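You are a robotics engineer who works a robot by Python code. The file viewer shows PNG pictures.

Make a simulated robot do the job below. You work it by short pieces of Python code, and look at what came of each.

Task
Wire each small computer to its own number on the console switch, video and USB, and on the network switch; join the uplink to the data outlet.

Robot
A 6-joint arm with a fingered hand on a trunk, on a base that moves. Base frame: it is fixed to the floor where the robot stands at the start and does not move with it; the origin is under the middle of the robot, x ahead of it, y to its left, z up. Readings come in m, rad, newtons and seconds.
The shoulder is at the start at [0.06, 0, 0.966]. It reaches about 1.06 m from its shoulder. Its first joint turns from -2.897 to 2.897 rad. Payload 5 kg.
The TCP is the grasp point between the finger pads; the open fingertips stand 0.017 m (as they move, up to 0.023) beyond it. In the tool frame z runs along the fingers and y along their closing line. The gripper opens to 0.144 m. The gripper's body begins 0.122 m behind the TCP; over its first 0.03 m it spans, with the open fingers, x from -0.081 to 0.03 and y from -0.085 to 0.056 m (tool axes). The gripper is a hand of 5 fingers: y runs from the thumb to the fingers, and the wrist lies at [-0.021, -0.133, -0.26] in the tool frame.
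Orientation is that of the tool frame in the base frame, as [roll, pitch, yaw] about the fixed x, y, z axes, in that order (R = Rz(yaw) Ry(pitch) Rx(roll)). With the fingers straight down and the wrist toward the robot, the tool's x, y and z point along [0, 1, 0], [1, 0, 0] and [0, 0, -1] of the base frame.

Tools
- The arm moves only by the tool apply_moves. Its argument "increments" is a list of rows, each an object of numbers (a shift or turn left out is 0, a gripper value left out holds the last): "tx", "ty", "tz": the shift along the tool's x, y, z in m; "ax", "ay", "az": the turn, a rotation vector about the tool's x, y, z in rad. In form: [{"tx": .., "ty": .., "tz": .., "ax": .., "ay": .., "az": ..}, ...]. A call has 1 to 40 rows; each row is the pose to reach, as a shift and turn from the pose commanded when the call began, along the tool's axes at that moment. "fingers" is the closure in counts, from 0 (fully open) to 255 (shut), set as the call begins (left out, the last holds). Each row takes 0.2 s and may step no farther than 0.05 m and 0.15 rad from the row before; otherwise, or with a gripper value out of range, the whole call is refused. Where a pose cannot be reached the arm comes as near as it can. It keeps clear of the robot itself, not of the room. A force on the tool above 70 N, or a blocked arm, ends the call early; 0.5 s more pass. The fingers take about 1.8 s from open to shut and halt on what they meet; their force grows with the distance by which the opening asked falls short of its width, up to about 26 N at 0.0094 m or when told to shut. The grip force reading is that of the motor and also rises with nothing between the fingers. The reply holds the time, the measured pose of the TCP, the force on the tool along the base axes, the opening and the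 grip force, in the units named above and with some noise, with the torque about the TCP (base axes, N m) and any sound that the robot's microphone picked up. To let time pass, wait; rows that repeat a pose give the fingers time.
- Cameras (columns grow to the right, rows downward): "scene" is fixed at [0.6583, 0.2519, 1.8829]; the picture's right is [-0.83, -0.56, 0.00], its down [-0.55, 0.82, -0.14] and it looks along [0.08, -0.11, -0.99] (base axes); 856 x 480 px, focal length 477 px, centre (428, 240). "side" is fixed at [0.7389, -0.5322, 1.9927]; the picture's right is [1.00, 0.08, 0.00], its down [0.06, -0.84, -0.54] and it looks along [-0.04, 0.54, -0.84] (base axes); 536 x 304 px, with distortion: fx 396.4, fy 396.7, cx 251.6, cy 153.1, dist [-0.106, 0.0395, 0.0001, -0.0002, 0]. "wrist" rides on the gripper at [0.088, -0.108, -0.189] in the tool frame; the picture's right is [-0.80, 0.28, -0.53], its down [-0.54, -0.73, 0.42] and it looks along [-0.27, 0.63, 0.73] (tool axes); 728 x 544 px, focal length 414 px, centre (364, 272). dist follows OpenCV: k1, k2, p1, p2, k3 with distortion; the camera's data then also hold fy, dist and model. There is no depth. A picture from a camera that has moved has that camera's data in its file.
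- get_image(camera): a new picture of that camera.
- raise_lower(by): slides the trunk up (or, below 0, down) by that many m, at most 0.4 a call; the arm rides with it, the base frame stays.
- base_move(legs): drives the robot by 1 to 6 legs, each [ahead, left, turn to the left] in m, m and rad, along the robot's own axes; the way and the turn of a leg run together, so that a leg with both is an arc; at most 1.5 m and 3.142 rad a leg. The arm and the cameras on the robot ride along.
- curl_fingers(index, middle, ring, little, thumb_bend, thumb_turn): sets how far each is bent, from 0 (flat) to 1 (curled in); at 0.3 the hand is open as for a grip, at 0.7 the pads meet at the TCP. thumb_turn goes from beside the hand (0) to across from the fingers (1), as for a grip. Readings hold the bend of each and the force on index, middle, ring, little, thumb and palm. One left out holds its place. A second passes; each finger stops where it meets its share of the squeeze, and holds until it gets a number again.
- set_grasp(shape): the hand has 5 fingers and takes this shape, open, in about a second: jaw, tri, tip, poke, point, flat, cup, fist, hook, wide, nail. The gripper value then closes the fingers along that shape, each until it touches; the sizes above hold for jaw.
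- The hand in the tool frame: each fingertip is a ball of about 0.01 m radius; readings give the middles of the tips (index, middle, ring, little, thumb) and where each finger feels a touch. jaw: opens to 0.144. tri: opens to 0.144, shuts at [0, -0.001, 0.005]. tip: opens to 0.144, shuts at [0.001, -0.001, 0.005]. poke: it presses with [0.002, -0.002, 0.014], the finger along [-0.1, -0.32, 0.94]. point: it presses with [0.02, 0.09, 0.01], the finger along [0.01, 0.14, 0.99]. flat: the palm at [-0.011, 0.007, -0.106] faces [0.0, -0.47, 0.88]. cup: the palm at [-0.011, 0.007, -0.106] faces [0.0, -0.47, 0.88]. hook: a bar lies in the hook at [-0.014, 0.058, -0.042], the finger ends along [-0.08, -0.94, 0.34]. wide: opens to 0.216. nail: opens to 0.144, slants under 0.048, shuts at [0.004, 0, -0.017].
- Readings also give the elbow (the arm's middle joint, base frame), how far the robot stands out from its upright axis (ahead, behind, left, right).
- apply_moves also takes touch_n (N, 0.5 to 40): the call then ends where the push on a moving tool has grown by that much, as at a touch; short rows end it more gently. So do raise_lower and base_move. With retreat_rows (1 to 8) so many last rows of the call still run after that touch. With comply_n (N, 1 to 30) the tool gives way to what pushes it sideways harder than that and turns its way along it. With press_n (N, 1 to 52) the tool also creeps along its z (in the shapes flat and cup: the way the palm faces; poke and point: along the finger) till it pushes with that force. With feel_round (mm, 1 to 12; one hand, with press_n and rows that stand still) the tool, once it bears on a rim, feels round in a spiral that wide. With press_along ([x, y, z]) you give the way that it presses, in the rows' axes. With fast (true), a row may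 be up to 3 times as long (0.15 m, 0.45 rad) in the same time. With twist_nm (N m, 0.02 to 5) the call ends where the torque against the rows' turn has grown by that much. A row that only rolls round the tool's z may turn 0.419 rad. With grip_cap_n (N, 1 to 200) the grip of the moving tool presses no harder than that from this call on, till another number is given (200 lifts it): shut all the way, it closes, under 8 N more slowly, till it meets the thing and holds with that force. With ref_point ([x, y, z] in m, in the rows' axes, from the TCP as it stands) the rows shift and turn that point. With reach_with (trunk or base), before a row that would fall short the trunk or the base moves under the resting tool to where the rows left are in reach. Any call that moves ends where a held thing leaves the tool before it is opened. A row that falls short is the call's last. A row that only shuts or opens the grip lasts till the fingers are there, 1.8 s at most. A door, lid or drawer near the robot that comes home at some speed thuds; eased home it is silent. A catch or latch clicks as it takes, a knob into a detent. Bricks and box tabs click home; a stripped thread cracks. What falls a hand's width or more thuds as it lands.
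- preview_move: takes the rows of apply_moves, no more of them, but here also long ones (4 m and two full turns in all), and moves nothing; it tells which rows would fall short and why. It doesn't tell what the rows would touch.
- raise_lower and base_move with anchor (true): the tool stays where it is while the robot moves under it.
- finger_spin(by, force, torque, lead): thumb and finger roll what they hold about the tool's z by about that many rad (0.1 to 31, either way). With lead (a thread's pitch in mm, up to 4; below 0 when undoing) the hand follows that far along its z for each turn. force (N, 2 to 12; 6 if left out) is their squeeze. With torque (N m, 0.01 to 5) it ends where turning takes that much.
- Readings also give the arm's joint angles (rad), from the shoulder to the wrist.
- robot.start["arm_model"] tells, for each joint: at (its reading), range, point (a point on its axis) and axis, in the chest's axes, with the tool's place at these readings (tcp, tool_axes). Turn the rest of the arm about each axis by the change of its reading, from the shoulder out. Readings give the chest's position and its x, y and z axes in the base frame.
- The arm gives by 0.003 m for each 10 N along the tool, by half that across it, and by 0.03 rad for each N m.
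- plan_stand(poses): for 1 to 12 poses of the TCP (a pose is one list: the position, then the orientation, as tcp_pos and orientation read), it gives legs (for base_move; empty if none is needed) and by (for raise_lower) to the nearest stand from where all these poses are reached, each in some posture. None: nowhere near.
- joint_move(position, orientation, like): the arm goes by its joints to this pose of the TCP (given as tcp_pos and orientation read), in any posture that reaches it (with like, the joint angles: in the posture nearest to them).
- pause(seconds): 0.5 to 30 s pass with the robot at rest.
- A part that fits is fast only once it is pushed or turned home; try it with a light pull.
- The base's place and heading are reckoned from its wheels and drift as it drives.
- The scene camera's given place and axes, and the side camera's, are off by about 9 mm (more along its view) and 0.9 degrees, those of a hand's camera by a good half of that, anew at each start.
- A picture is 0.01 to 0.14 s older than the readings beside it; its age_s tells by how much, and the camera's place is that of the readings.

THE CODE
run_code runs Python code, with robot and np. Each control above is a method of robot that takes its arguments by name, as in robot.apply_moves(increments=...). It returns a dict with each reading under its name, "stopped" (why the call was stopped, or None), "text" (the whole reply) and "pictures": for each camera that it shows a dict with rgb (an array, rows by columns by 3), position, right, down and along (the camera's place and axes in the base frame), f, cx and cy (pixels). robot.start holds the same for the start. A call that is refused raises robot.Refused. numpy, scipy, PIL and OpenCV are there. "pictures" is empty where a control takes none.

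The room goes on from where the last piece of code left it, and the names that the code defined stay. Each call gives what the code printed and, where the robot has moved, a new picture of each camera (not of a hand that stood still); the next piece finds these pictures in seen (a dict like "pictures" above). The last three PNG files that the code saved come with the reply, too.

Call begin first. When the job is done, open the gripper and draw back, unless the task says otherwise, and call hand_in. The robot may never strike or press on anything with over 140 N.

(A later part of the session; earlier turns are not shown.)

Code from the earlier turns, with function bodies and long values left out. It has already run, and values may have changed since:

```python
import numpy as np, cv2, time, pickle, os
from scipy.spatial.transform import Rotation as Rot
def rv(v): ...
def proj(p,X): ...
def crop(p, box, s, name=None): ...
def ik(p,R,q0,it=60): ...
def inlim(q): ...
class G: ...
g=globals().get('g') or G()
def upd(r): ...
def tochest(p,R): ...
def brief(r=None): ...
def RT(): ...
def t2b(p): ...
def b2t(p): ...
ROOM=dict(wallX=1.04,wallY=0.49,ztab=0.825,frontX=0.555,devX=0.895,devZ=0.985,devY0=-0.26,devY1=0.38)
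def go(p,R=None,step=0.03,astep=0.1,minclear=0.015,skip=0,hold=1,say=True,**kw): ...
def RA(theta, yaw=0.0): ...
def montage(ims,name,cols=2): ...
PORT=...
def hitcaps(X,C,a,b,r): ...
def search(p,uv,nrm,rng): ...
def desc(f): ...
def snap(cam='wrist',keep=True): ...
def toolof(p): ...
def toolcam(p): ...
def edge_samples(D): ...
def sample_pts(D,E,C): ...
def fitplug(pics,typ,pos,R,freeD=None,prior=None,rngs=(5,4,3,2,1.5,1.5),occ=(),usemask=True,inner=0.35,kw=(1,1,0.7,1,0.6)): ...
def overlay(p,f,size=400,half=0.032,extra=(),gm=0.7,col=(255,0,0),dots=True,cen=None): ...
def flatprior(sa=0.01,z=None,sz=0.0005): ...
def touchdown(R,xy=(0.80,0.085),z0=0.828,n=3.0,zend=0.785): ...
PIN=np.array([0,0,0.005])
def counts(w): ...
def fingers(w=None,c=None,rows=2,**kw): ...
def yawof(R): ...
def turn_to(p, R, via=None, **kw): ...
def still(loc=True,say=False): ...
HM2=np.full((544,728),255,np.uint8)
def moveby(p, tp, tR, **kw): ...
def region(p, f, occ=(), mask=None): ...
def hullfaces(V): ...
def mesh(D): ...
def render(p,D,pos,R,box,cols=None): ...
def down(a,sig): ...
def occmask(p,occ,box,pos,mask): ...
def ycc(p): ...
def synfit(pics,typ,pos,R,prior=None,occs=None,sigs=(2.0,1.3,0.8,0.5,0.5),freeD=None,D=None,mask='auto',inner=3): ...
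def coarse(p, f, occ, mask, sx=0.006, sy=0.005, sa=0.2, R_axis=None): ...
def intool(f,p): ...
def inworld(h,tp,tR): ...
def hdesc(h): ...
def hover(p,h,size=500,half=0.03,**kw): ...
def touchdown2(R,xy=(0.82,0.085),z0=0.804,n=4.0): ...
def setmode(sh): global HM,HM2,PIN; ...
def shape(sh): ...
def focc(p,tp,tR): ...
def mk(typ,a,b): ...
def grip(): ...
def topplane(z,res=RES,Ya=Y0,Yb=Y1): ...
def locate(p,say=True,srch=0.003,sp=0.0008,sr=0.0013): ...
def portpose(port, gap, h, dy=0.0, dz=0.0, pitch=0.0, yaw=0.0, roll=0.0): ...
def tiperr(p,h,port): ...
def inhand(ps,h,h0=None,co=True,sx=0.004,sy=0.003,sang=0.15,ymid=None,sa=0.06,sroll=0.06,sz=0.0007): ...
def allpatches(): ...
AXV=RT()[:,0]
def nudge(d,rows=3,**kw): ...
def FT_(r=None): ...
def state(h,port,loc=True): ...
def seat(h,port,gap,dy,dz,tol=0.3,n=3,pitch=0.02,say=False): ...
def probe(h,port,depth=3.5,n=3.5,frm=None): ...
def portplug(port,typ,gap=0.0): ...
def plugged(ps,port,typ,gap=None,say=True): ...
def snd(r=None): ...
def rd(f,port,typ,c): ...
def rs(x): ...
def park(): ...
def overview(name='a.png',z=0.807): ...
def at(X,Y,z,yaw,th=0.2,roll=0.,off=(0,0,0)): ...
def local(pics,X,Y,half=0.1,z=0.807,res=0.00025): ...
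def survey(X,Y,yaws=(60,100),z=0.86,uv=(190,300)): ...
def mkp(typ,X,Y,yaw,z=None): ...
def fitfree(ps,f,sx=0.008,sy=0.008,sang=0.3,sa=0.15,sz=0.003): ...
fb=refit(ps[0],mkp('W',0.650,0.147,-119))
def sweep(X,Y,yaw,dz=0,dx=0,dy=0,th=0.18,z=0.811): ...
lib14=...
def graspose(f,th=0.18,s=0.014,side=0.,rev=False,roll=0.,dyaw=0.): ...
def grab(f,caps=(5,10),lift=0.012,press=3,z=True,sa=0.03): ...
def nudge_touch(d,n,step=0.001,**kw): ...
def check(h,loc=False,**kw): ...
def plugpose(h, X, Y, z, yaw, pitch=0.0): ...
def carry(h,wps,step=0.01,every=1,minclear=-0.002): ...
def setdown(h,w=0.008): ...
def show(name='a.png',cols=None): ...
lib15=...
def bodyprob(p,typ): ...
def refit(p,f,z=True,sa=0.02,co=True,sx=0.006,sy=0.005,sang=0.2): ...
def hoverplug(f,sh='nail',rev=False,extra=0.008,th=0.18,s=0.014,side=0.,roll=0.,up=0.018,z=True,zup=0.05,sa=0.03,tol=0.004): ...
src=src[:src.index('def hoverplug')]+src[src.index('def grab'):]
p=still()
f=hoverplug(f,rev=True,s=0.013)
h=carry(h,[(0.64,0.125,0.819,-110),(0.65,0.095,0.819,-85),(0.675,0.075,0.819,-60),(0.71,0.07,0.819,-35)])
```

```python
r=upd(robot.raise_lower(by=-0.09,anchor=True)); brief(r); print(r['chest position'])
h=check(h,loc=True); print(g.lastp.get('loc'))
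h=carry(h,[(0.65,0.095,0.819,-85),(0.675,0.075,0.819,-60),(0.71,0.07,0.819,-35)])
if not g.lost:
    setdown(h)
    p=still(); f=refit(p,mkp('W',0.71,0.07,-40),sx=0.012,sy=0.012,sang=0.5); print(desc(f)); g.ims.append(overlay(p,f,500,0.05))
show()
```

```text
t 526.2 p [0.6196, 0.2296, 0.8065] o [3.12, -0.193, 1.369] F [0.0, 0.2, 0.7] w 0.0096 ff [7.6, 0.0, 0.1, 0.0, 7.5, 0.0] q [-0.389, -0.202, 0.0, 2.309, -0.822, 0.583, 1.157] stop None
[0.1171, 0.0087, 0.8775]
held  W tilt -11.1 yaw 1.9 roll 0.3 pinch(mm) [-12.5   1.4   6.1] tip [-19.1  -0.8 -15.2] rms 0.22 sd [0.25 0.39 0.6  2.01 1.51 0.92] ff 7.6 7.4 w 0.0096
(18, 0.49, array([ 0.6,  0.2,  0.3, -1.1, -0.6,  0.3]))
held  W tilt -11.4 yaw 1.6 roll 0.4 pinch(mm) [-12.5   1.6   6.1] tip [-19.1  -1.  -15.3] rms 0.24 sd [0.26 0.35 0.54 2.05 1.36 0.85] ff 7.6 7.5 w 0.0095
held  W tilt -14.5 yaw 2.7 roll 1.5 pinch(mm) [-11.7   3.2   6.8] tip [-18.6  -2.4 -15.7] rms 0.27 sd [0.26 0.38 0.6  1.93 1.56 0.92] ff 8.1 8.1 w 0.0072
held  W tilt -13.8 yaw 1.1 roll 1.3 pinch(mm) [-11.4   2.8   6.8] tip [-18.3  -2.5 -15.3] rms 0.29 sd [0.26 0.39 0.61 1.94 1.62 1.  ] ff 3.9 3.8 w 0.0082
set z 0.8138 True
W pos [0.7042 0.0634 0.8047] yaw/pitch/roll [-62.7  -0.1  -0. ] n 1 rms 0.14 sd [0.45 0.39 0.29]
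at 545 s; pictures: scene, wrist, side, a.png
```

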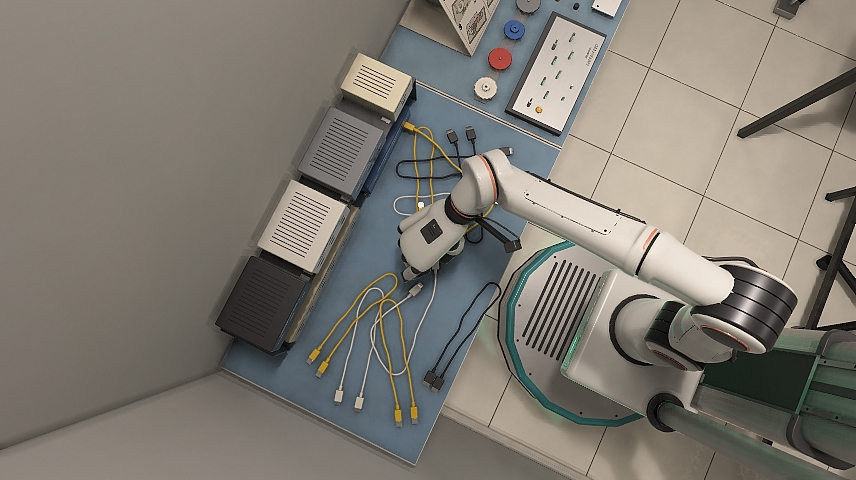

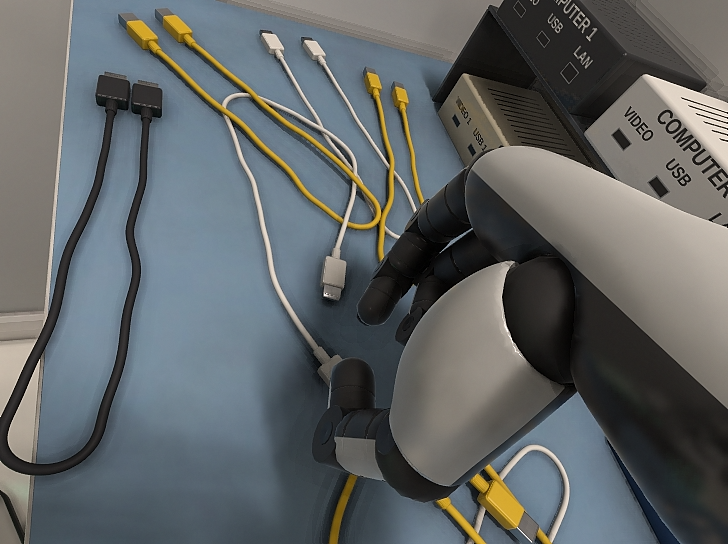

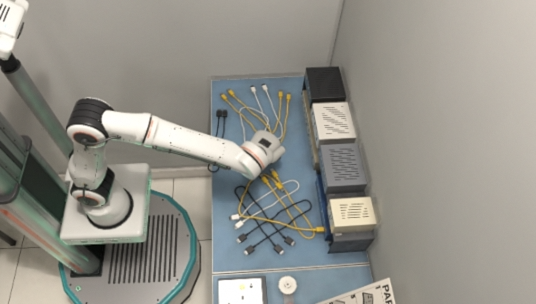

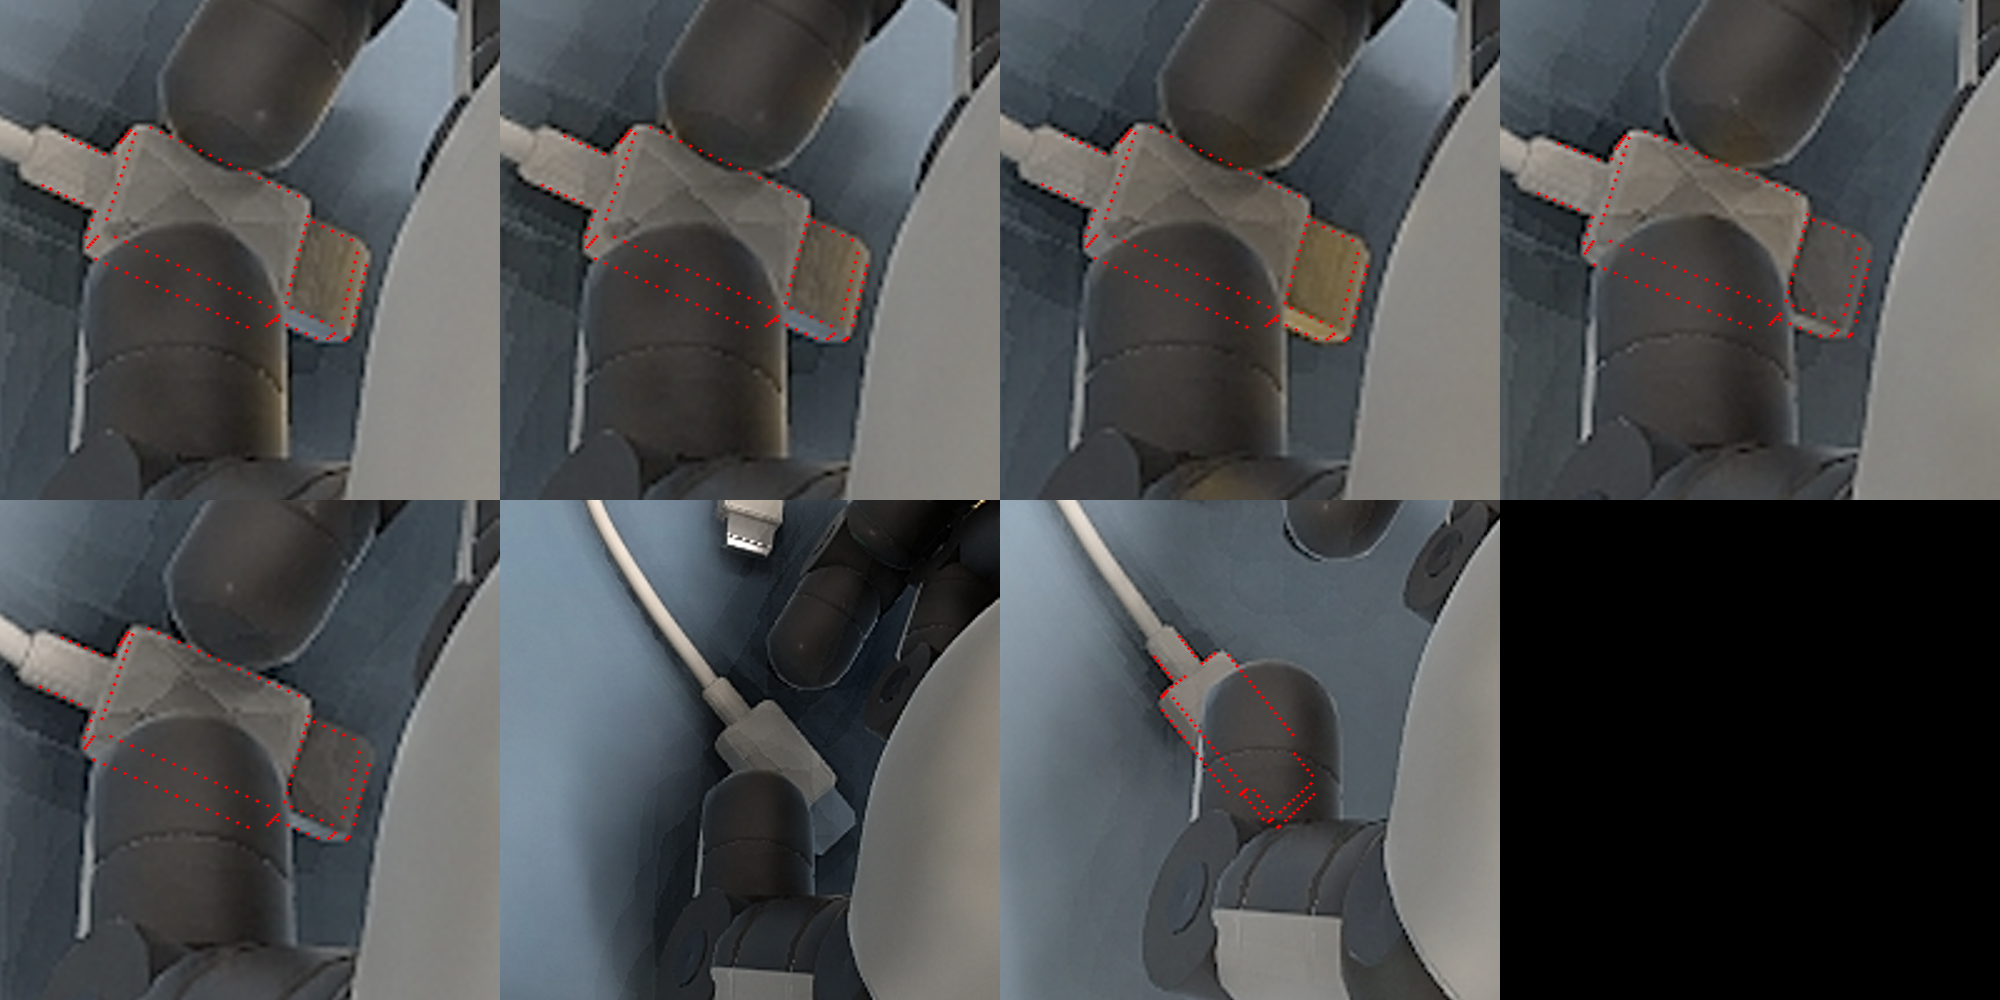

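```python
lib16 = r'''
def pathscore(keys,dz):
    sv=g.cp.copy(); g.cp=g.cp+[0,0,dz]; p0,R0_=g.p+[0,0,dz],g.R; q=g.q.copy(); worst=9; ok=True
    try:
        for p,R in keys:
            h0=np.arctan2(*(R0_[:,1][[1,0]])); h1=np.arctan2(*(R[:,1][[1,0]])); d=(h1-h0+np.pi)%(2*np.pi)-np.pi; best=(-9,q)
            for dd in (d,d-np.sign(d)*2*np.pi):
                w=Rot.from_matrix(R0_.T@rv([0,0,-dd])@R).as_rotvec(); n=int(max(2,np.ceil(np.linalg.norm(p-p0)/0.05),np.ceil(abs(dd)/0.15))); qq=q.copy(); sc=9
                for k in range(1,n+1):
                    qq,e=ik(*tochest(p0+(p-p0)*k/n,rv([0,0,dd*k/n])@R0_@rv(w*k/n)),qq,25); sc=min(sc,inlim(qq),abs(qq[5])-0.15,2.75-abs(qq[5]),qq[3]-0.45,-1 if e>0.002 else 9)
                    if sc<-0.5: break
                if sc>best[0]: best=(sc,qq)
                if sc>0: break
            worst=min(worst,best[0]); q=best[1]; p0,R0_=p,R
    finally: g.cp=sv
    return worst
def trunk_for(keys,enough=0.12):
    s0=pathscore(keys,0)
    if s0>=enough: return s0
    if g.p[2]<0.90: go(g.p+[0,0,0.91-g.p[2]],minclear=-0.04,say=False)
    opts=[(pathscore(keys,z-g.cp[2])-0.1*abs(z-g.cp[2]),z) for z in (0.82,0.87,0.92,0.97,1.03,1.1)]; s,z=max(opts); print('trunk',round(s0,2),[(round(a,2),b) for a,b in opts])
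    if s>s0+0.02 and abs(z-g.cp[2])>0.015:
        if z<g.cp[2] and g.p[2]+z-g.cp[2]<0.9: go(g.p+[0,0,0.9-(g.p[2]+z-g.cp[2])],minclear=-0.04,say=False)
        upd(robot.raise_lower(by=float(z-g.cp[2])))
    return s
'''
open('lib16.py','w').write(lib16); exec(lib16)
go(g.p+[0,0,0.03],say=False); ps=survey(0.70,0.075,yaws=(110,)); f=refit(ps[0],f); print(desc(f),f['moved'])
print(trunk_for([at(0.70,0.075,0.87,0),at(0.70,0.075,0.81,-63),at(0.78,0.075,0.82,-10),at(0.88,0.075,0.82,0)]))
f=hoverplug(f,s=0.014)
h=grab(f)
show()
```

```text
W pos [0.7039 0.0634 0.8047] yaw/pitch/roll [-62.9  -0.    0.2] n 1 rms 0.22 sd [0.1  0.11 0.29] (np.float64(0.0003049846512072968), 0.0050516713820838)
0.36724828458843595
hover W pos [0.705  0.0631 0.8046] yaw/pitch/roll [-62.5  -1.4   0.8] n 1 rms 0.33 sd [0.17 0.09 0.27] moved 0.0011 0.03 edge 43 loc None w 0.0238
down z 0.8099 w 0.0243 ff 0.1/[1.0, 0.0, 0.1, 0.0, 2.4, 0.0] tips [0.003, 0.0227, -0.0165] [0.0032, -0.0225, -0.0181] touch [[-0.0028, 0.0161, -0.0064], None, None, None, [-0.0027, -0.0139, -0.0069]] F [-0.37, 0.28, 2.69]
height fix 0.0006
open  W tilt 9.9 yaw 0.2 roll 1.0 pinch(mm) [-14.3   1.5   5.6] tip [25.4  1.4 -7.4] rms 0.32 sd [0.18 0.09 0.26 0.51 0.7  0.46]
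shut  W tilt 9.7 yaw 1.2 roll 1.2 pinch(mm) [-14.8  -0.7   5.6] tip [25.9 -0.3 -7.4] rms 0.46 sd [0.2  0.3  0.46 1.07 0.88 0.59] 
 w 0.0108 ff 9.8/[9.5, 0.1, 0.0, 0.0, 9.6, 0.2] tips [0.0032, 0.0136, -0.016] [0.0032, -0.0184, -0.0179] touch [[0.0035, 0.0079, -0.0128], None, None, None, [0.0004, -0.0081, -0.0124]] F [-0.44, 0.14, 3.97]
held  W tilt 9.6 yaw 0.6 roll 0.3 pinch(mm) [-15.   -1.4   5.7] tip [26.1 -1.1 -7.3] rms 0.41 sd [0.18 0.27 0.42 0.99 0.85 0.56] ff 7.7 7.6 w 0.0099
at 567 s; pictures: scene, wrist, side, a.png
```

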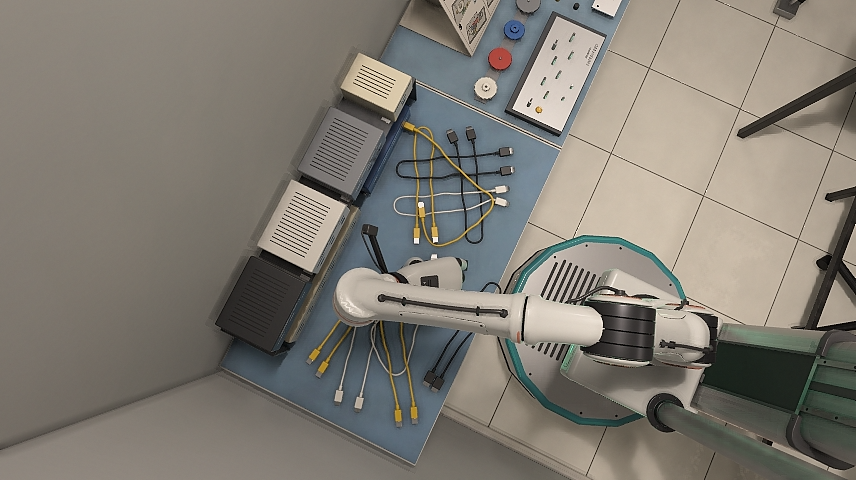

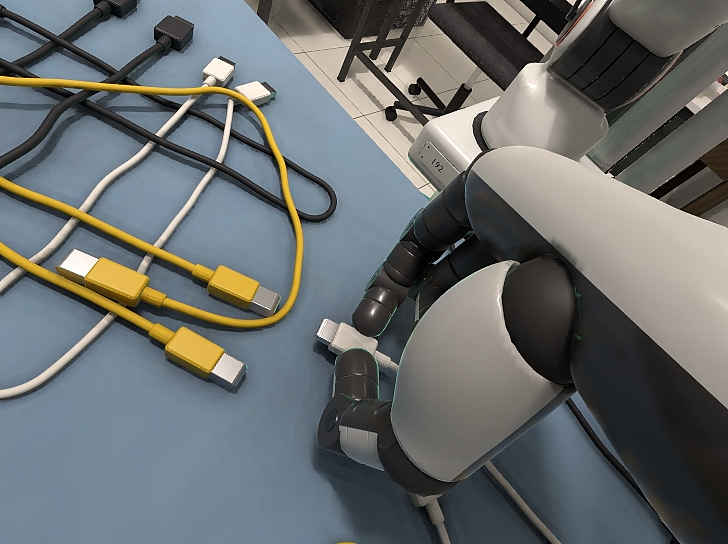

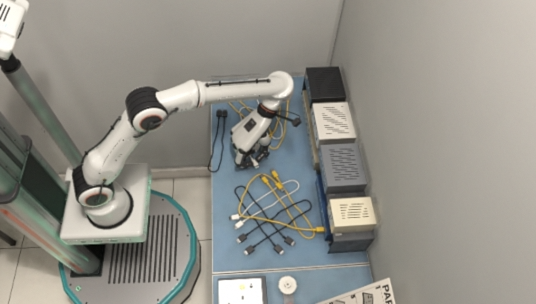

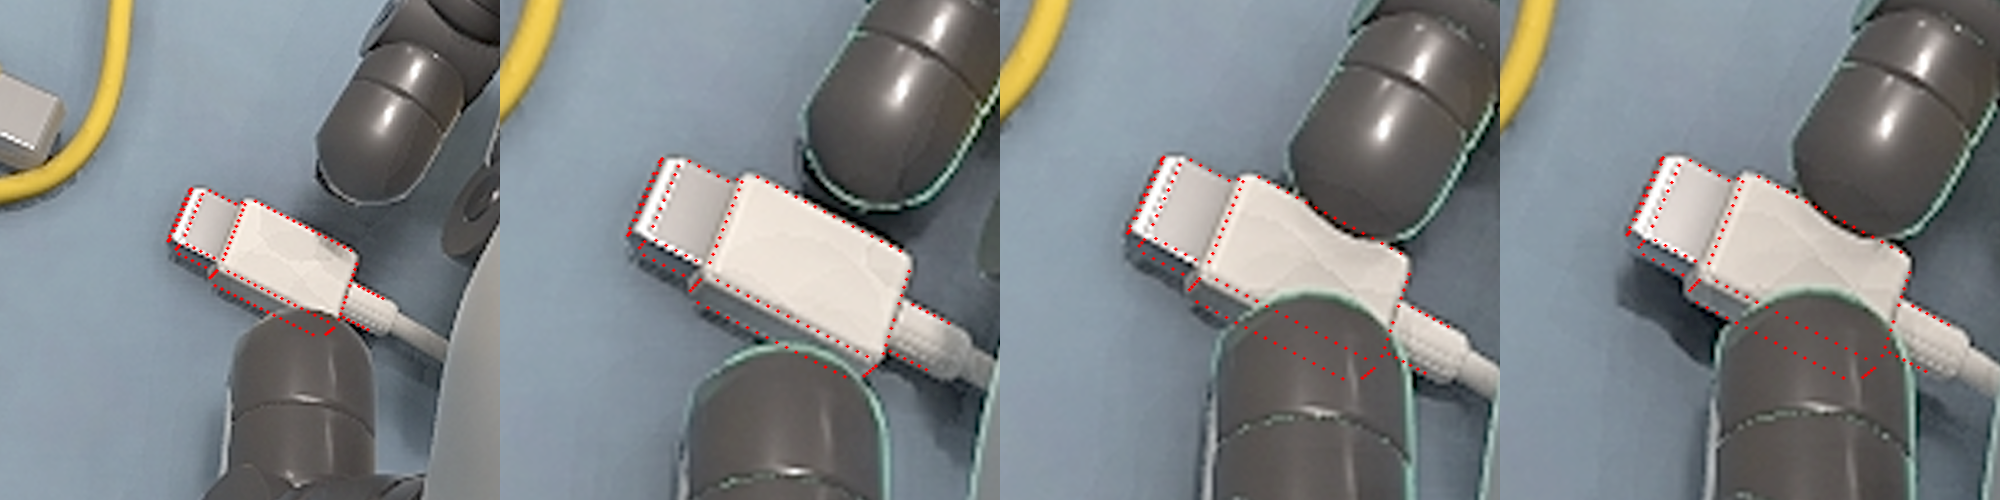

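```python
def reseat(h,cap=5.5,lift=0.0):
    z=b2t(g.p+g.R@PIN)[2]; zt=ROOM['ztab']+g.pinh
    if z>zt+0.012: go(g.p+[0,0,zt+0.009-z],step=0.005,minclear=-0.03,say=False)
    nudge_touch([0,0,-0.012],3.0); print('first touch z %.4f'%b2t(g.p+g.R@PIN)[2]); ax=[float(a) for a in g.R.T@np.array([0,0,-1.])]
    fingers(h['D'][1]+0.002,rows=3); upd(robot.apply_moves(increments=[{}]*6,press_n=3.5,press_along=ax))
    upd(robot.apply_moves(increments=[{}]*6,fingers=255,grip_cap_n=cap,press_n=3,press_along=ax)); upd(robot.apply_moves(increments=[{}]*2))
    p=snap(); locate(p,say=False); print('seated z %.4f / %.4f'%(b2t(g.p+g.R@PIN)[2],(toolof(p)[0]+toolof(p)[1]@PIN)[2]),p.get('loc'),grip())
    f=inworld(h,*toolof(p)); f['R']=rv([0,0,g.psi+yawof(f['R'])]); f['pos'][2]=ROOM['ztab']+f['D'][2]/2
    f=refit(p,f,sa=0.015,sang=0.3); h0=intool(f,p); h0.pop('h0',None); h=dict(h0); h['h0']=h0; print('seat ',hdesc(h0)); g.ims.append(hover(p,h0)); g.seatp=p
    return h
h=carry(h,[(0.73,0.055,0.819,-35),(0.775,0.065,0.819,-10),(0.832,0.075,0.819,0)])
if not g.lost: h=reseat(h)
show()
```

```text
held  W tilt 12.9 yaw 2.6 roll 0.8 pinch(mm) [-15.7  -1.5   5.6] tip [26.3 -0.5 -6. ] rms 0.39 sd [0.18 0.27 0.43 0.78 0.88 0.59] ff 7.5 7.5 w 0.0098
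held  W tilt 6.7 yaw 2.1 roll 0.6 pinch(mm) [-15.3  -1.3   6.2] tip [26.9 -0.5 -8. ] rms 0.71 sd [0.18 0.26 0.42 0.94 0.88 0.59] ff 7.9 7.7 w 0.0098
held  W tilt 5.2 yaw -0.4 roll 1.1 pinch(mm) [-14.7  -1.5   5.9] tip [26.5 -1.7 -9. ] rms 0.94 sd [0.2  0.3  0.46 1.17 0.92 0.62] ff 7.8 7.5 w 0.0097
first touch z 0.8120
seated z 0.8105 / 0.8093 (10, 1.4, array([-0.6, -0.5, -0.3, -0.1,  0.5,  0.5])) w 0.0141 ff 5.4/[4.5, 0.0, 0.1, 0.0, 5.9, 0.0] tips [0.0038, 0.0161, -0.0162] [0.0033, -0.0165, -0.0194] touch [[0.0052, 0.0085, -0.0145], None, None, None, [-0.0004, -0.01, -0.0104]] F [0.2, -0.51, 3.06]
seat  W tilt 10.3 yaw 5.3 roll 1.4 pinch(mm) [-14.2  -1.5   4.5] tip [25.5  0.6 -8.5] rms 0.97 sd [0.11 0.2  0.28 0.78 0.7  0.57]
at 584 s; pictures: scene, wrist, side, a.png
```

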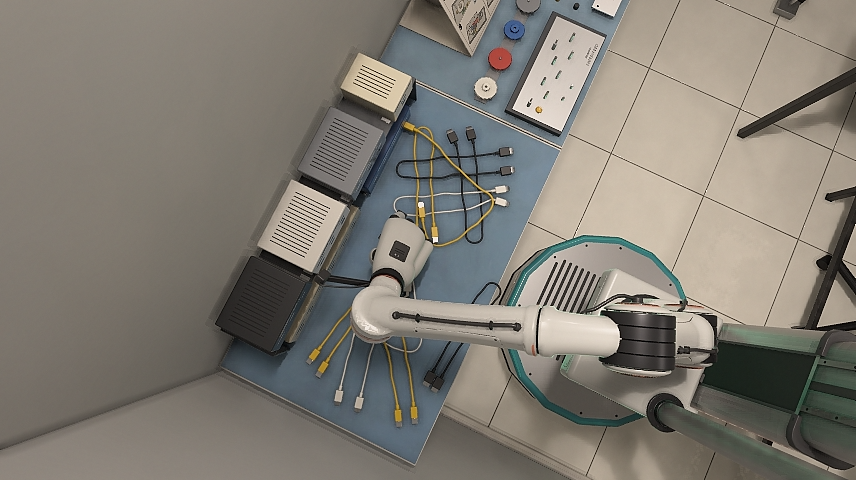

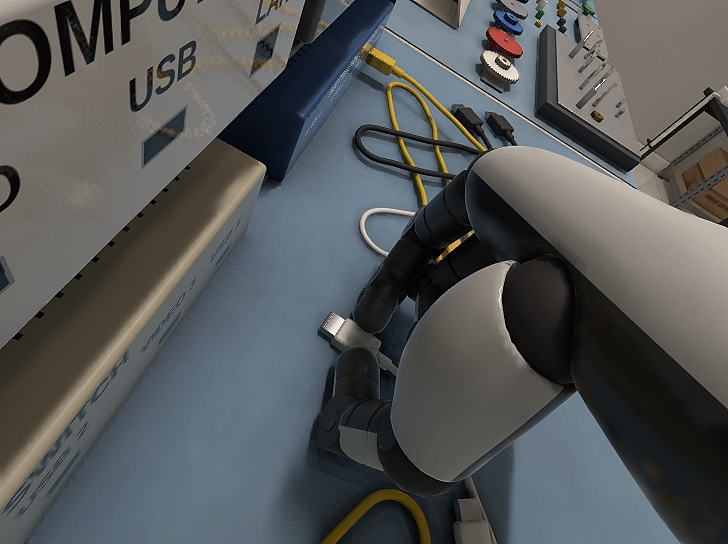

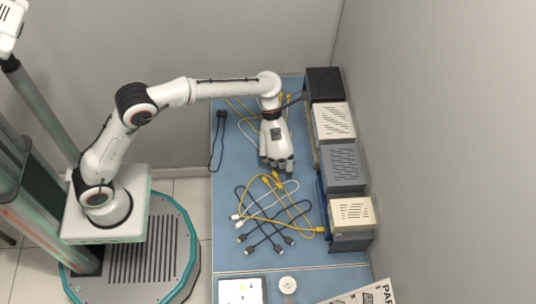

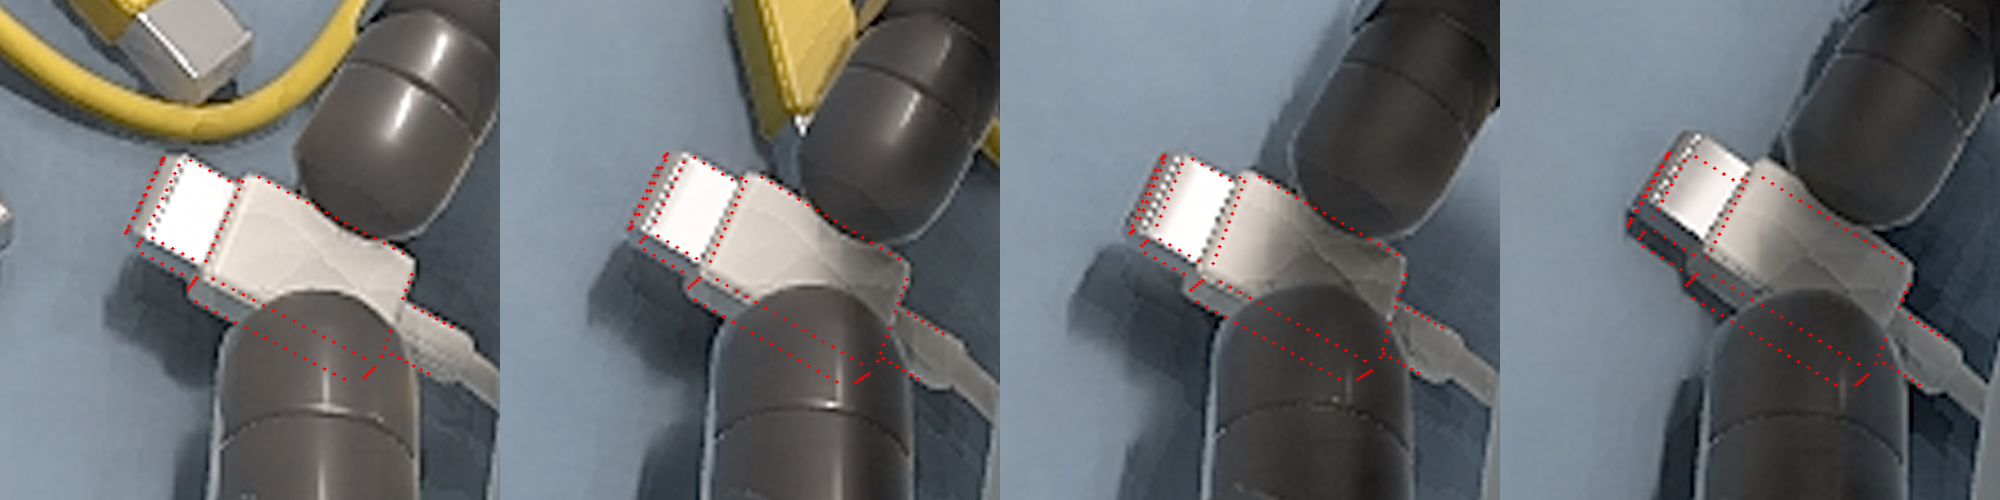

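```python
src=open('lib9.py').read()
a=src.index("                lut=np.zeros((256,4)"); b=src.index("                h=0.6*np.linalg.norm")
src=src[:a]+'''                isn=(ids>=40)&(ids<80); lut=np.zeros((256,5),np.float32); cb=np.median(mean[~isn],0) if (~isn).any() else np.array([50,0,0]); cn=mean[isn][0] if isn.any() else np.array([50,0,0])
                lut[:,:3]=cb; lut[40:80,:3]=cn; lut[ids,:3]=col; lut[:,3]=1; lut[0]=0; lut[40:80,4]=lut[40:80,0]; lut[40:80,0]=0
                la,lb=lut[:,:4].copy(),lut[:,4].copy(); Lb=Ln=1.0; im=down(la[lab],sg); imn=down(lb[lab],sg)
                for nm,ms,mod,s_ in (('b',((lab>0)&(lab<40))|(lab>=80),im[...,0],3.0+sig),('n',(lab>=40)&(lab<80),imn,3.0+sig)):
                    wi=((down(ms.astype(np.float32),sg)>0.93)&use).astype(np.float32); Gs=lambda z:cv2.GaussianBlur(z,(0,0),s_)
                    fld=((Gs(wi*mod*c['Ib'][...,0])+8)/(Gs(wi*mod*mod)+8))[use]
                    if nm=='b': Lb=fld
                    else: Ln=fld
                def syn(x):
                    l_=render(p,*app(x),box); im=down(la[l_],sg)[use]; o=im[:,:3]+(1-im[:,3:])*c['Bg'][use]; o[:,0]+=im[:,0]*(Lb-1)+down(lb[l_],sg)[use]*Ln; return o
                e=c['Ib'][use]-syn(np.zeros(n)); w=1/(1+(e**2).sum(1)/64.)
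'''+src[b:]
src=src[:src.index('def refit')]
open('lib9b.py','w').write(src); exec(src)
lib17 = r'''
def edgescore(q,r,occ):
    D=r['D']; E=edge_samples(D); X,T,v,sil=sample_pts(D,E,r['R'].T@(q['position']-r['pos'])); Xw=X@r['R'].T+r['pos']
    for a,b,rr in occ: v&=~hitcaps(Xw,q['position'],a,b,rr)
    uv=proj(q,Xw); t=proj(q,Xw+0.0005*T@r['R'].T)-uv; t/=np.linalg.norm(t,axis=1,keepdims=True)+1e-9; n=np.c_[-t[:,1],t[:,0]]
    v&=(uv[:,0]>3)&(uv[:,0]<724)&(uv[:,1]>3)&(uv[:,1]<540); v[v]=HM2[uv[v,1].astype(int),uv[v,0].astype(int)]>0
    if v.sum()<5: return 0.
    off,st=search(q,uv[v],n[v],1.5); return float((np.clip(st/10,0,1)*np.where(sil[v],1,0.5)*np.exp(-0.5*(off/0.55)**2)).sum())
def inhand(ps,h,h0=None,co=True,ymid=None,sa=0.08,sroll=0.06,sz=0.0012,multi=False,sy=0.0007):
    ps=ps if isinstance(ps,list) else [ps]; qs=[]; occs=[]; h0=h0 or h.get('h0',h)
    for p in ps: qs.append(toolcam(p)); occs.append(focc(p,np.zeros(3),np.eye(3)))
    h=dict(h); h['D']=g.DIM[h['typ']]; pin0=h0['R'].T@(PIN-h0['pos']); R0_=h0['R']
    if ymid is None: ymid=np.mean([(p['tips'][0][1]+p['tips'][4][1])/2 for p in ps])+0.0008
    def pr(pn,Rn):
        pin=Rn.T@(PIN+[0,ymid,0]-pn); w=Rot.from_matrix(R0_.T@Rn).as_rotvec()
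        return np.r_[pin[1]/sy,(pin[2]-pin0[2])/sz,w[0]/sroll,w[1]/sa,w[2]/sa]
    starts=[(h['pos'],h['R'])]
    if co:
        c=coarse(qs[0],h,occs[0],HM2,0.004,0.003,0.2)
        if np.linalg.norm(c[0]-h['pos'])>0.001 or Rot.from_matrix(c[1].T@h['R']).magnitude()>0.06: starts.append(c)
    if multi:
        pc=h['R'].T@(PIN-h['pos'])
        for w in ([0,0,0.1],[0,0,-0.1],[0.2,0,0],[-0.2,0,0]): Rn=h['R']@rv(w); starts.append((PIN-Rn@pc,Rn))
    out=[]
    for pos,R in starts:
        r=synfit(qs,h['typ'],pos,R,prior=pr,occs=occs,sigs=(1.3,0.8,0.5,0.5)); r['edge']=edgescore(qs[0],r,occs[0]); r['h0']=h0; out.append(r)
    return max(out,key=lambda a:a['edge'])
'''
open('lib17.py','w').write(lib17); exec(lib17)
ims=[]; hh=h
for q in (g.pics[-4],g.pics[-3],g.pics[-2]):
    r=inhand(q,h); print(hdesc(r),r['edge']); ims.append(hover(q,r))
r=inhand(g.seatp,h,multi=True,sroll=0.2,sa=0.15); print(hdesc(r),r['edge']); ims.append(hover(g.seatp,r)); ims.append(hover(g.seatp,r,dots=False))
montage(ims,'a.png',3)
```

```text
W tilt 9.1 yaw 1.1 roll 5.6 pinch(mm) [-14.9  -1.3   5. ] tip [26.3 -1.3 -8.4] rms 0.50 sd [0.21 0.33 0.49 0.83 0.9  0.73] 48.0884811061577
W tilt 11.2 yaw 4.5 roll 0.4 pinch(mm) [-15.6  -1.3   6. ] tip [26.4  0.6 -6.3] rms 0.30 sd [0.22 0.33 0.52 0.85 1.36 0.91] 41.490903505915384
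W tilt 10.9 yaw 2.7 roll 1.5 pinch(mm) [-15.   -1.1   6.4] tip [25.8 -0.1 -6.2] rms 0.48 sd [0.19 0.3  0.47 0.96 0.96 0.61] 40.04681101033626
W tilt 8.6 yaw 9.1 roll 2.3 pinch(mm) [-13.9   0.9   5.6] tip [24.8  4.3 -8.1] rms 0.48 sd [0.24 0.34 0.52 1.01 0.9  0.62] 38.90243853710413
at 584 s; pictures: a.png
```

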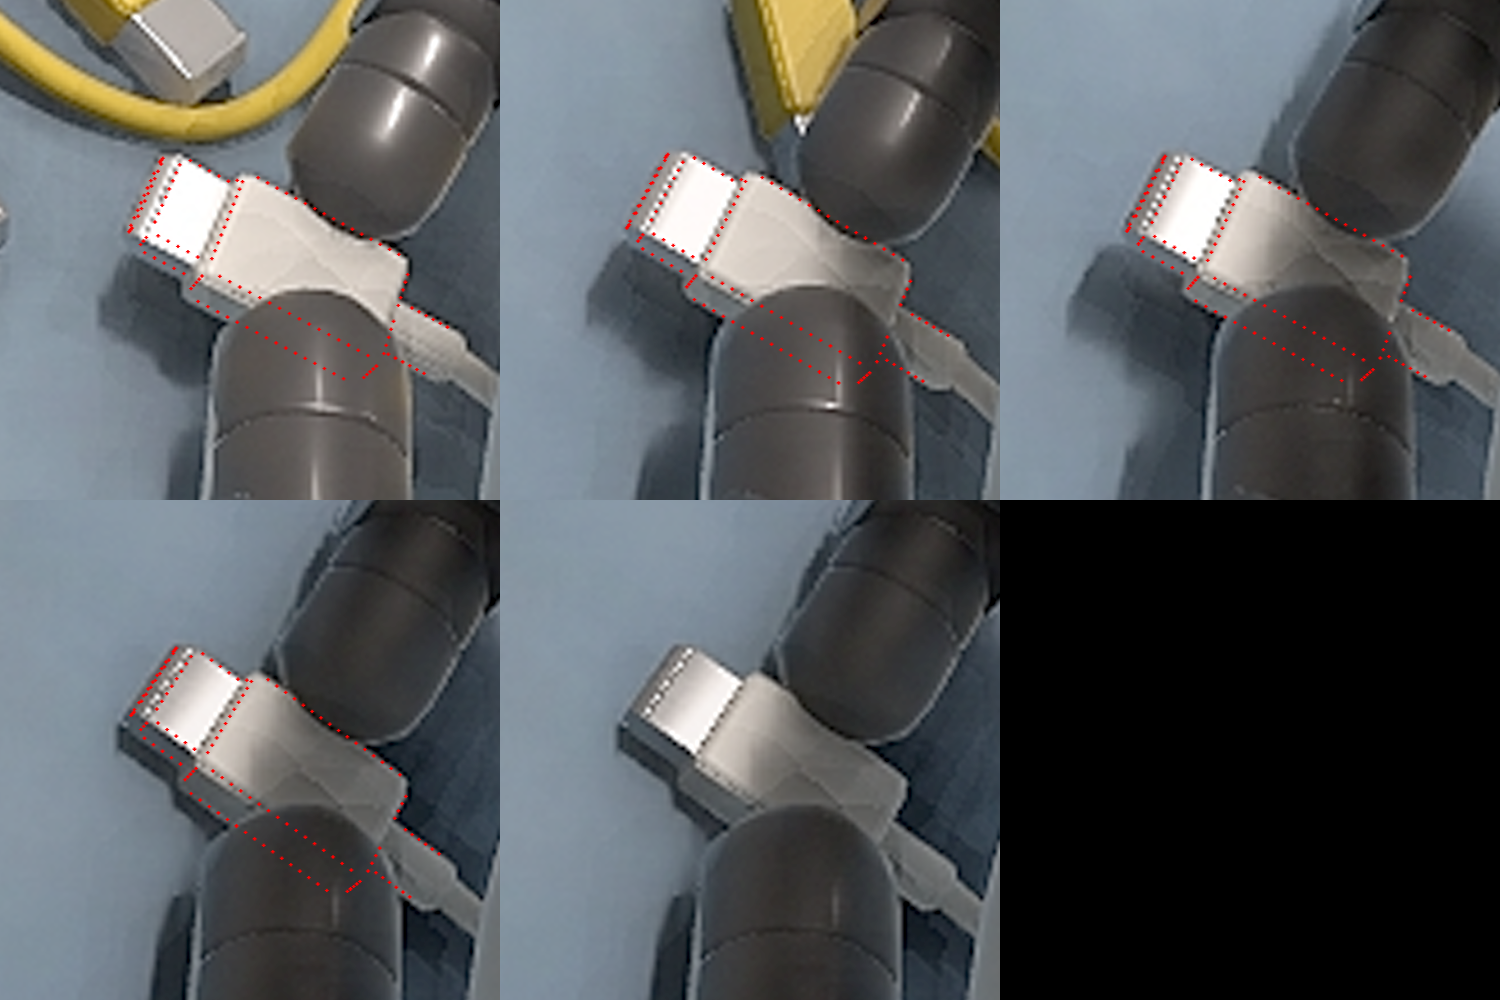

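```python
def regrab(h,s=0.014,th=0.18,caps=(6,),lift=0.004):
    fingers(h['D'][1]+0.009,rows=3); nudge([0,0,0.003]); p=still()
    f=inworld(h,*toolof(p)); f['R']=rv([0,0,g.psi+yawof(f['R'])]); f['pos'][2]=ROOM['ztab']+f['D'][2]/2
    f=refit(p,f,sx=0.008,sy=0.01,sang=0.5); print(desc(f),f['moved']); g.ims.append(overlay(p,f,500,0.04)); g.hp=p; g.gp=dict(th=th,s=s,side=0,rev=False,roll=0)
    return grab(f,caps=caps,lift=lift)
h=regrab(r); show()
```

```text
W pos [0.8298 0.0722 0.8048] yaw/pitch/roll [-15.6  -0.    0.4] n 1 rms 0.43 sd [0.1  0.21 0.28] (np.float64(0.0009283437703150289), 0.12205565529912463)
down z 0.8116 w 0.0252 ff 0.0/[0.8, 0.0, 0.0, 0.0, 2.6, 0.0] tips [0.0022, 0.0235, -0.0159] [0.0032, -0.0238, -0.0174] touch [[-0.0033, 0.0162, -0.0064], None, None, None, [-0.0021, -0.0149, -0.0074]] F [1.11, -0.17, 2.67]
height fix -0.0009
open  W tilt 11.1 yaw 0.6 roll -0.2 pinch(mm) [-14.8  -0.    6.1] tip [25.6  0.3 -6.5] rms 0.35 sd [0.13 0.17 0.26 0.67 0.93 0.59]
shut  W tilt 12.1 yaw 1.0 roll 0.5 pinch(mm) [-14.7  -0.8   6.9] tip [25.1 -0.5 -5.3] rms 0.38 sd [0.17 0.23 0.38 0.97 1.09 0.72] 
 w 0.0104 ff 6.0/[5.6, 0.0, 0.0, 0.0, 5.5, 0.0] tips [0.0037, 0.0141, -0.0163] [0.0027, -0.0179, -0.0181] touch [[0.004, 0.007, -0.0133], None, None, None, [0.0025, -0.0102, -0.0138]] F [-0.1, 0.06, 2.26]
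held  W tilt 10.7 yaw -0.1 roll 0.7 pinch(mm) [-14.4  -1.1   6.8] tip [25.1 -1.2 -6. ] rms 0.37 sd [0.22 0.3  0.49 1.   1.13 0.71] ff 4.4 4.0 w 0.0098
at 595 s; pictures: scene, wrist, side, a.png
```

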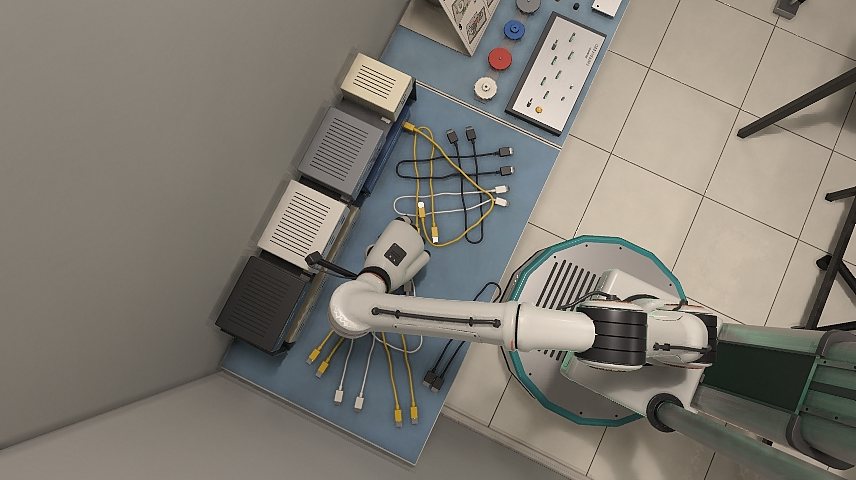

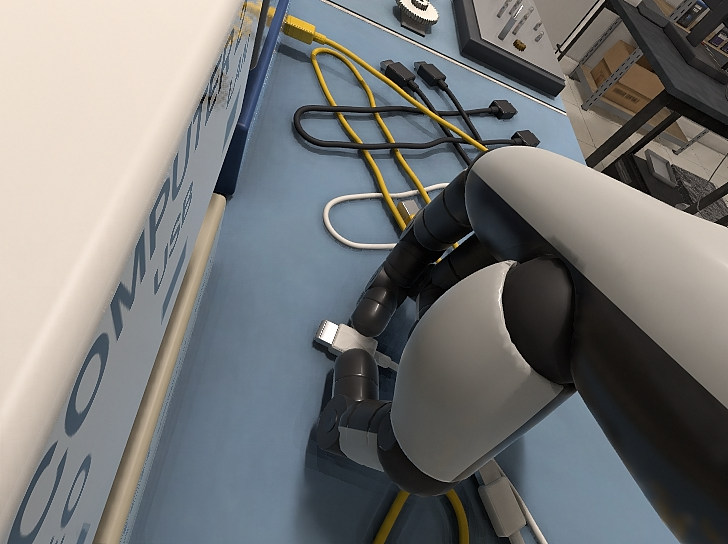

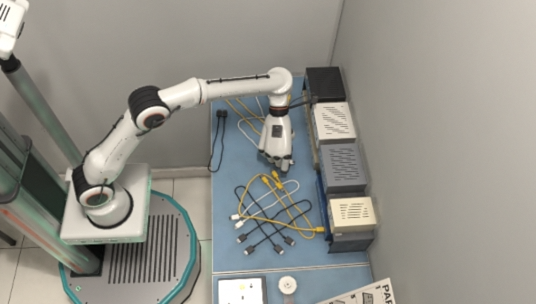

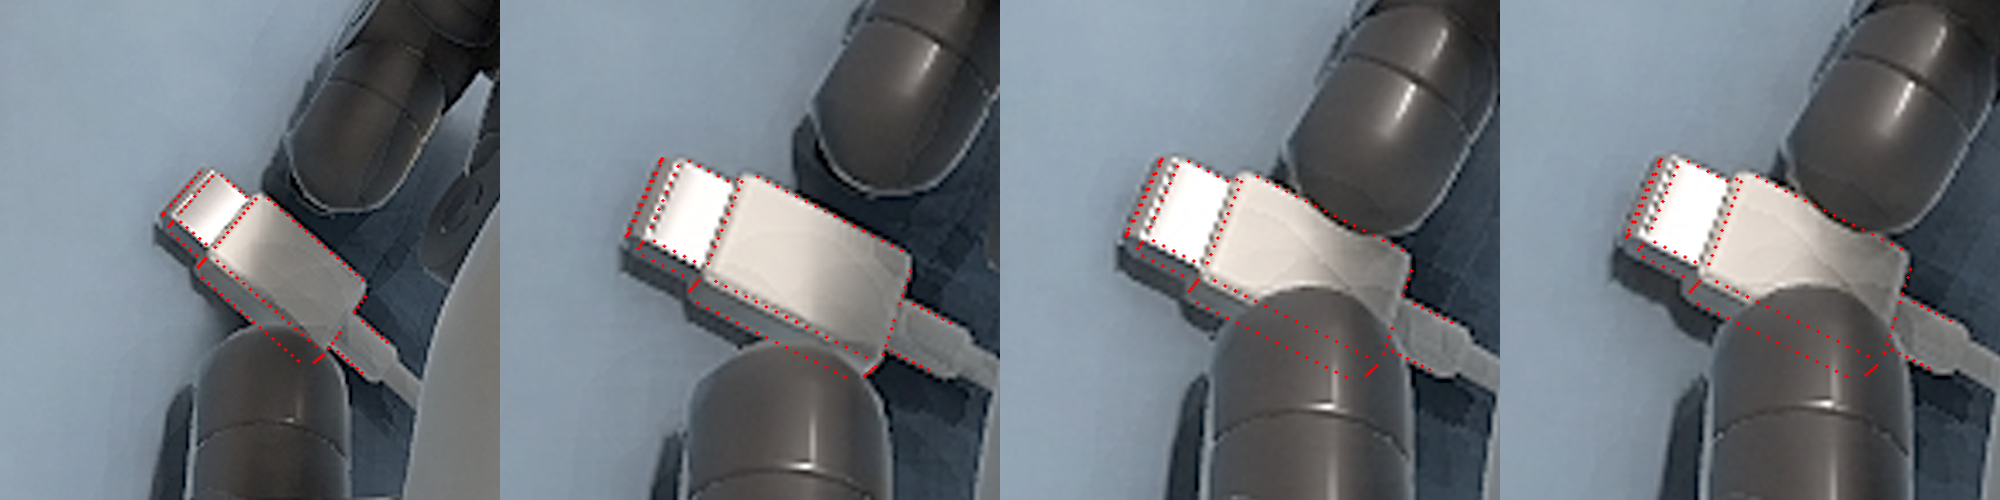

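```python
lib18 = r'''
def seq(ds,**kw):
    rows=[]
    for d in ds:
        t=g.R.T@(RT()@np.asarray(d,float)/1000); rows.append(dict(tx=float(t[0]),ty=float(t[1]),tz=float(t[2])))
    return upd(robot.apply_moves(increments=rows,**kw))
def where(h,port,vis=False):
    p=snap(keep=False); locate(p,say=False); g.lastp=p
    if vis: h=inhand(p,h,co=False)
    e,a=tiperr(p,h,port); return e,a,h
def lineup(h,port,far=0.062,near=0.006,pitch=0.0,vis=None,yaw=0.,roll=0.):
    go(*portpose(port,far,h,pitch=pitch,yaw=yaw,roll=roll),step=0.008,astep=0.05,minclear=-0.005,say=False)
    h=check(h,loc=True); p=g.lastp; print('   far',*[x.round(1) for x in tiperr(p,h,port)],p.get('loc'))
    r=moveby(p,*portpose(port,near,h,pitch=pitch,yaw=yaw,roll=roll),step=0.004,minclear=-0.01,touch_n=5,say=False)
    upd(robot.pause(seconds=0.5)); vis=PORT[port][1]>0.9 if vis is None else vis
    e,a,h=where(h,port,vis); print('   near',e.round(1),a.round(1),g.lastp.get('loc'),hdesc(h) if vis else '')
    if vis: g.ims.append(hover(g.lastp,h,half=0.04))
    return h
def findhole(h,port,mu=(0.3,0.),n=10,vis=None,sray=1.2,siso=0.55,cont=False,deep=1.7,ray=(0.45,0.89)):
    vis=PORT[port][1]>0.9 if vis is None else vis
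    yy,zz=np.meshgrid(np.arange(-5,5.01,0.1),np.arange(-7,7.01,0.1)); wz=2.0 if h['typ']=='Y' else 1.25
    if not cont:
        a=(yy-mu[0])*ray[0]+(zz-mu[1])*ray[1]; b=(yy-mu[0])*ray[1]-(zz-mu[1])*ray[0]
        g.post=np.exp(-0.5*(a*a/(sray**2+siso**2)+b*b/siso**2))+0.04*np.exp(-0.5*(a*a/9+b*b/2.5)); g.tries=[]
    sg=lambda x:1/(1+np.exp(-np.clip(x,-30,30)))
    cap=lambda y,z:sg((0.5-np.abs(yy-y))/0.14)*sg((wz-np.abs(zz-z))/0.3)
    e,a_,h=where(h,port,vis)
    for k in range(n):
        sc=cv2.GaussianBlur(cv2.blur(g.post.astype(np.float32),(10,int(wz*20))),(0,0),2.5); j,i=np.unravel_index(sc.argmax(),sc.shape); ty,tz=yy[j,i],zz[j,i]
        dy,dz=ty-e[1],tz-e[2]; pre=min(0,FT_()[0])/2.0 if e[0]>-0.5 else 0; x0=e[0]-pre
        xs=[-4,-4,-3,-2,-1,0,0.8,deep,deep,deep,deep] if e[0]>-4 else [-4,-3,-2,-1,0,0.8,deep,deep,deep,deep]
        seq([(x-x0,dy*(m>0 or e[0]<-1),dz*(m>0 or e[0]<-1)) for m,x in enumerate(xs)])
        e,a_,h=where(h,port,vis); F=FT_(); log='try (%.1f,%.1f) -> %s F %s ff %.1f w %.4f'%(ty,tz,e.round(1),F.round(1),g.r['finger forces'][0],g.r['width']); inside=False
        for m in range(4):
            if F[0]<-2.3: break
            seq([(0.5,0,0),(1,0,0),(1,0,0),(1,0,0),(1,0,0)]); e,a_,h=where(h,port,vis); F=FT_(); log+=' | %s F %s'%(e.round(1),F.round(1))
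            if e[0]>2.8: inside=True; break
        print(log); g.tries.append((e.copy(),F.copy()))
        if inside: return True,h
        if g.r['finger forces'][0]<1.0: print('grip lost'); return False,h
        g.post=g.post*(1-0.9*cap(e[1],e[2]))
    return False,h
'''
open('lib18.py','w').write(lib18); exec(lib18)
fingers(c=255,rows=2,grip_cap_n=7)
go(g.p+[0,0,0.008]-AXV*0.004,step=0.004,minclear=-0.02,say=False)
h=lineup(h,'U3')
ok,h=findhole(h,'U3',n=6); print(ok,grip()); show()
```

```text
held  W tilt 11.8 yaw 0.8 roll 1.5 pinch(mm) [-15.   -1.7   6.8] tip [25.5 -1.5 -5.5] rms 0.45 sd [0.22 0.33 0.51 1.07 1.1  0.75] ff 6.3 5.8 w 0.009
   far [-62.3   0.6  -1.2] [-1.2  1.1  1.3] (12, 1.03, array([ 0.1,  0. , -0.1,  0.3, -0.8,  0.8]))
   near [-6.5 -0.2 -0.3] [ 0.1  0.2 -0.1] (14, 0.16, array([-1.4, -0.1,  0.5, -0.3,  0.1,  0.5])) 
try (0.3,-0.0) -> [0.4 0.4 0.2] F [-2.9 -0.3  0.2] ff 5.9 w 0.0084
try (-0.2,-0.7) -> [ 1.7  0.1 -0.7] F [-1.1  0.1 -0.3] ff 2.3 w 0.0087 | [ 2.8  0.2 -0.8] F [-1.1  0.1  0. ] | [ 3.9  0.  -0.8] F [-1.2  0.   0.1]
True w 0.0085 ff 3.1/[2.1, 0.0, 0.0, 0.0, 2.3, 0.0] tips [0.0033, 0.0134, -0.0161] [0.0044, -0.0187, -0.0179] touch [[0.0004, 0.0054, -0.0088], None, None, None, [-0.0022, -0.0095, -0.0066]] F [-1.19, -0.15, 0.08]
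at 610 s; pictures: scene, wrist, side, a.png
```

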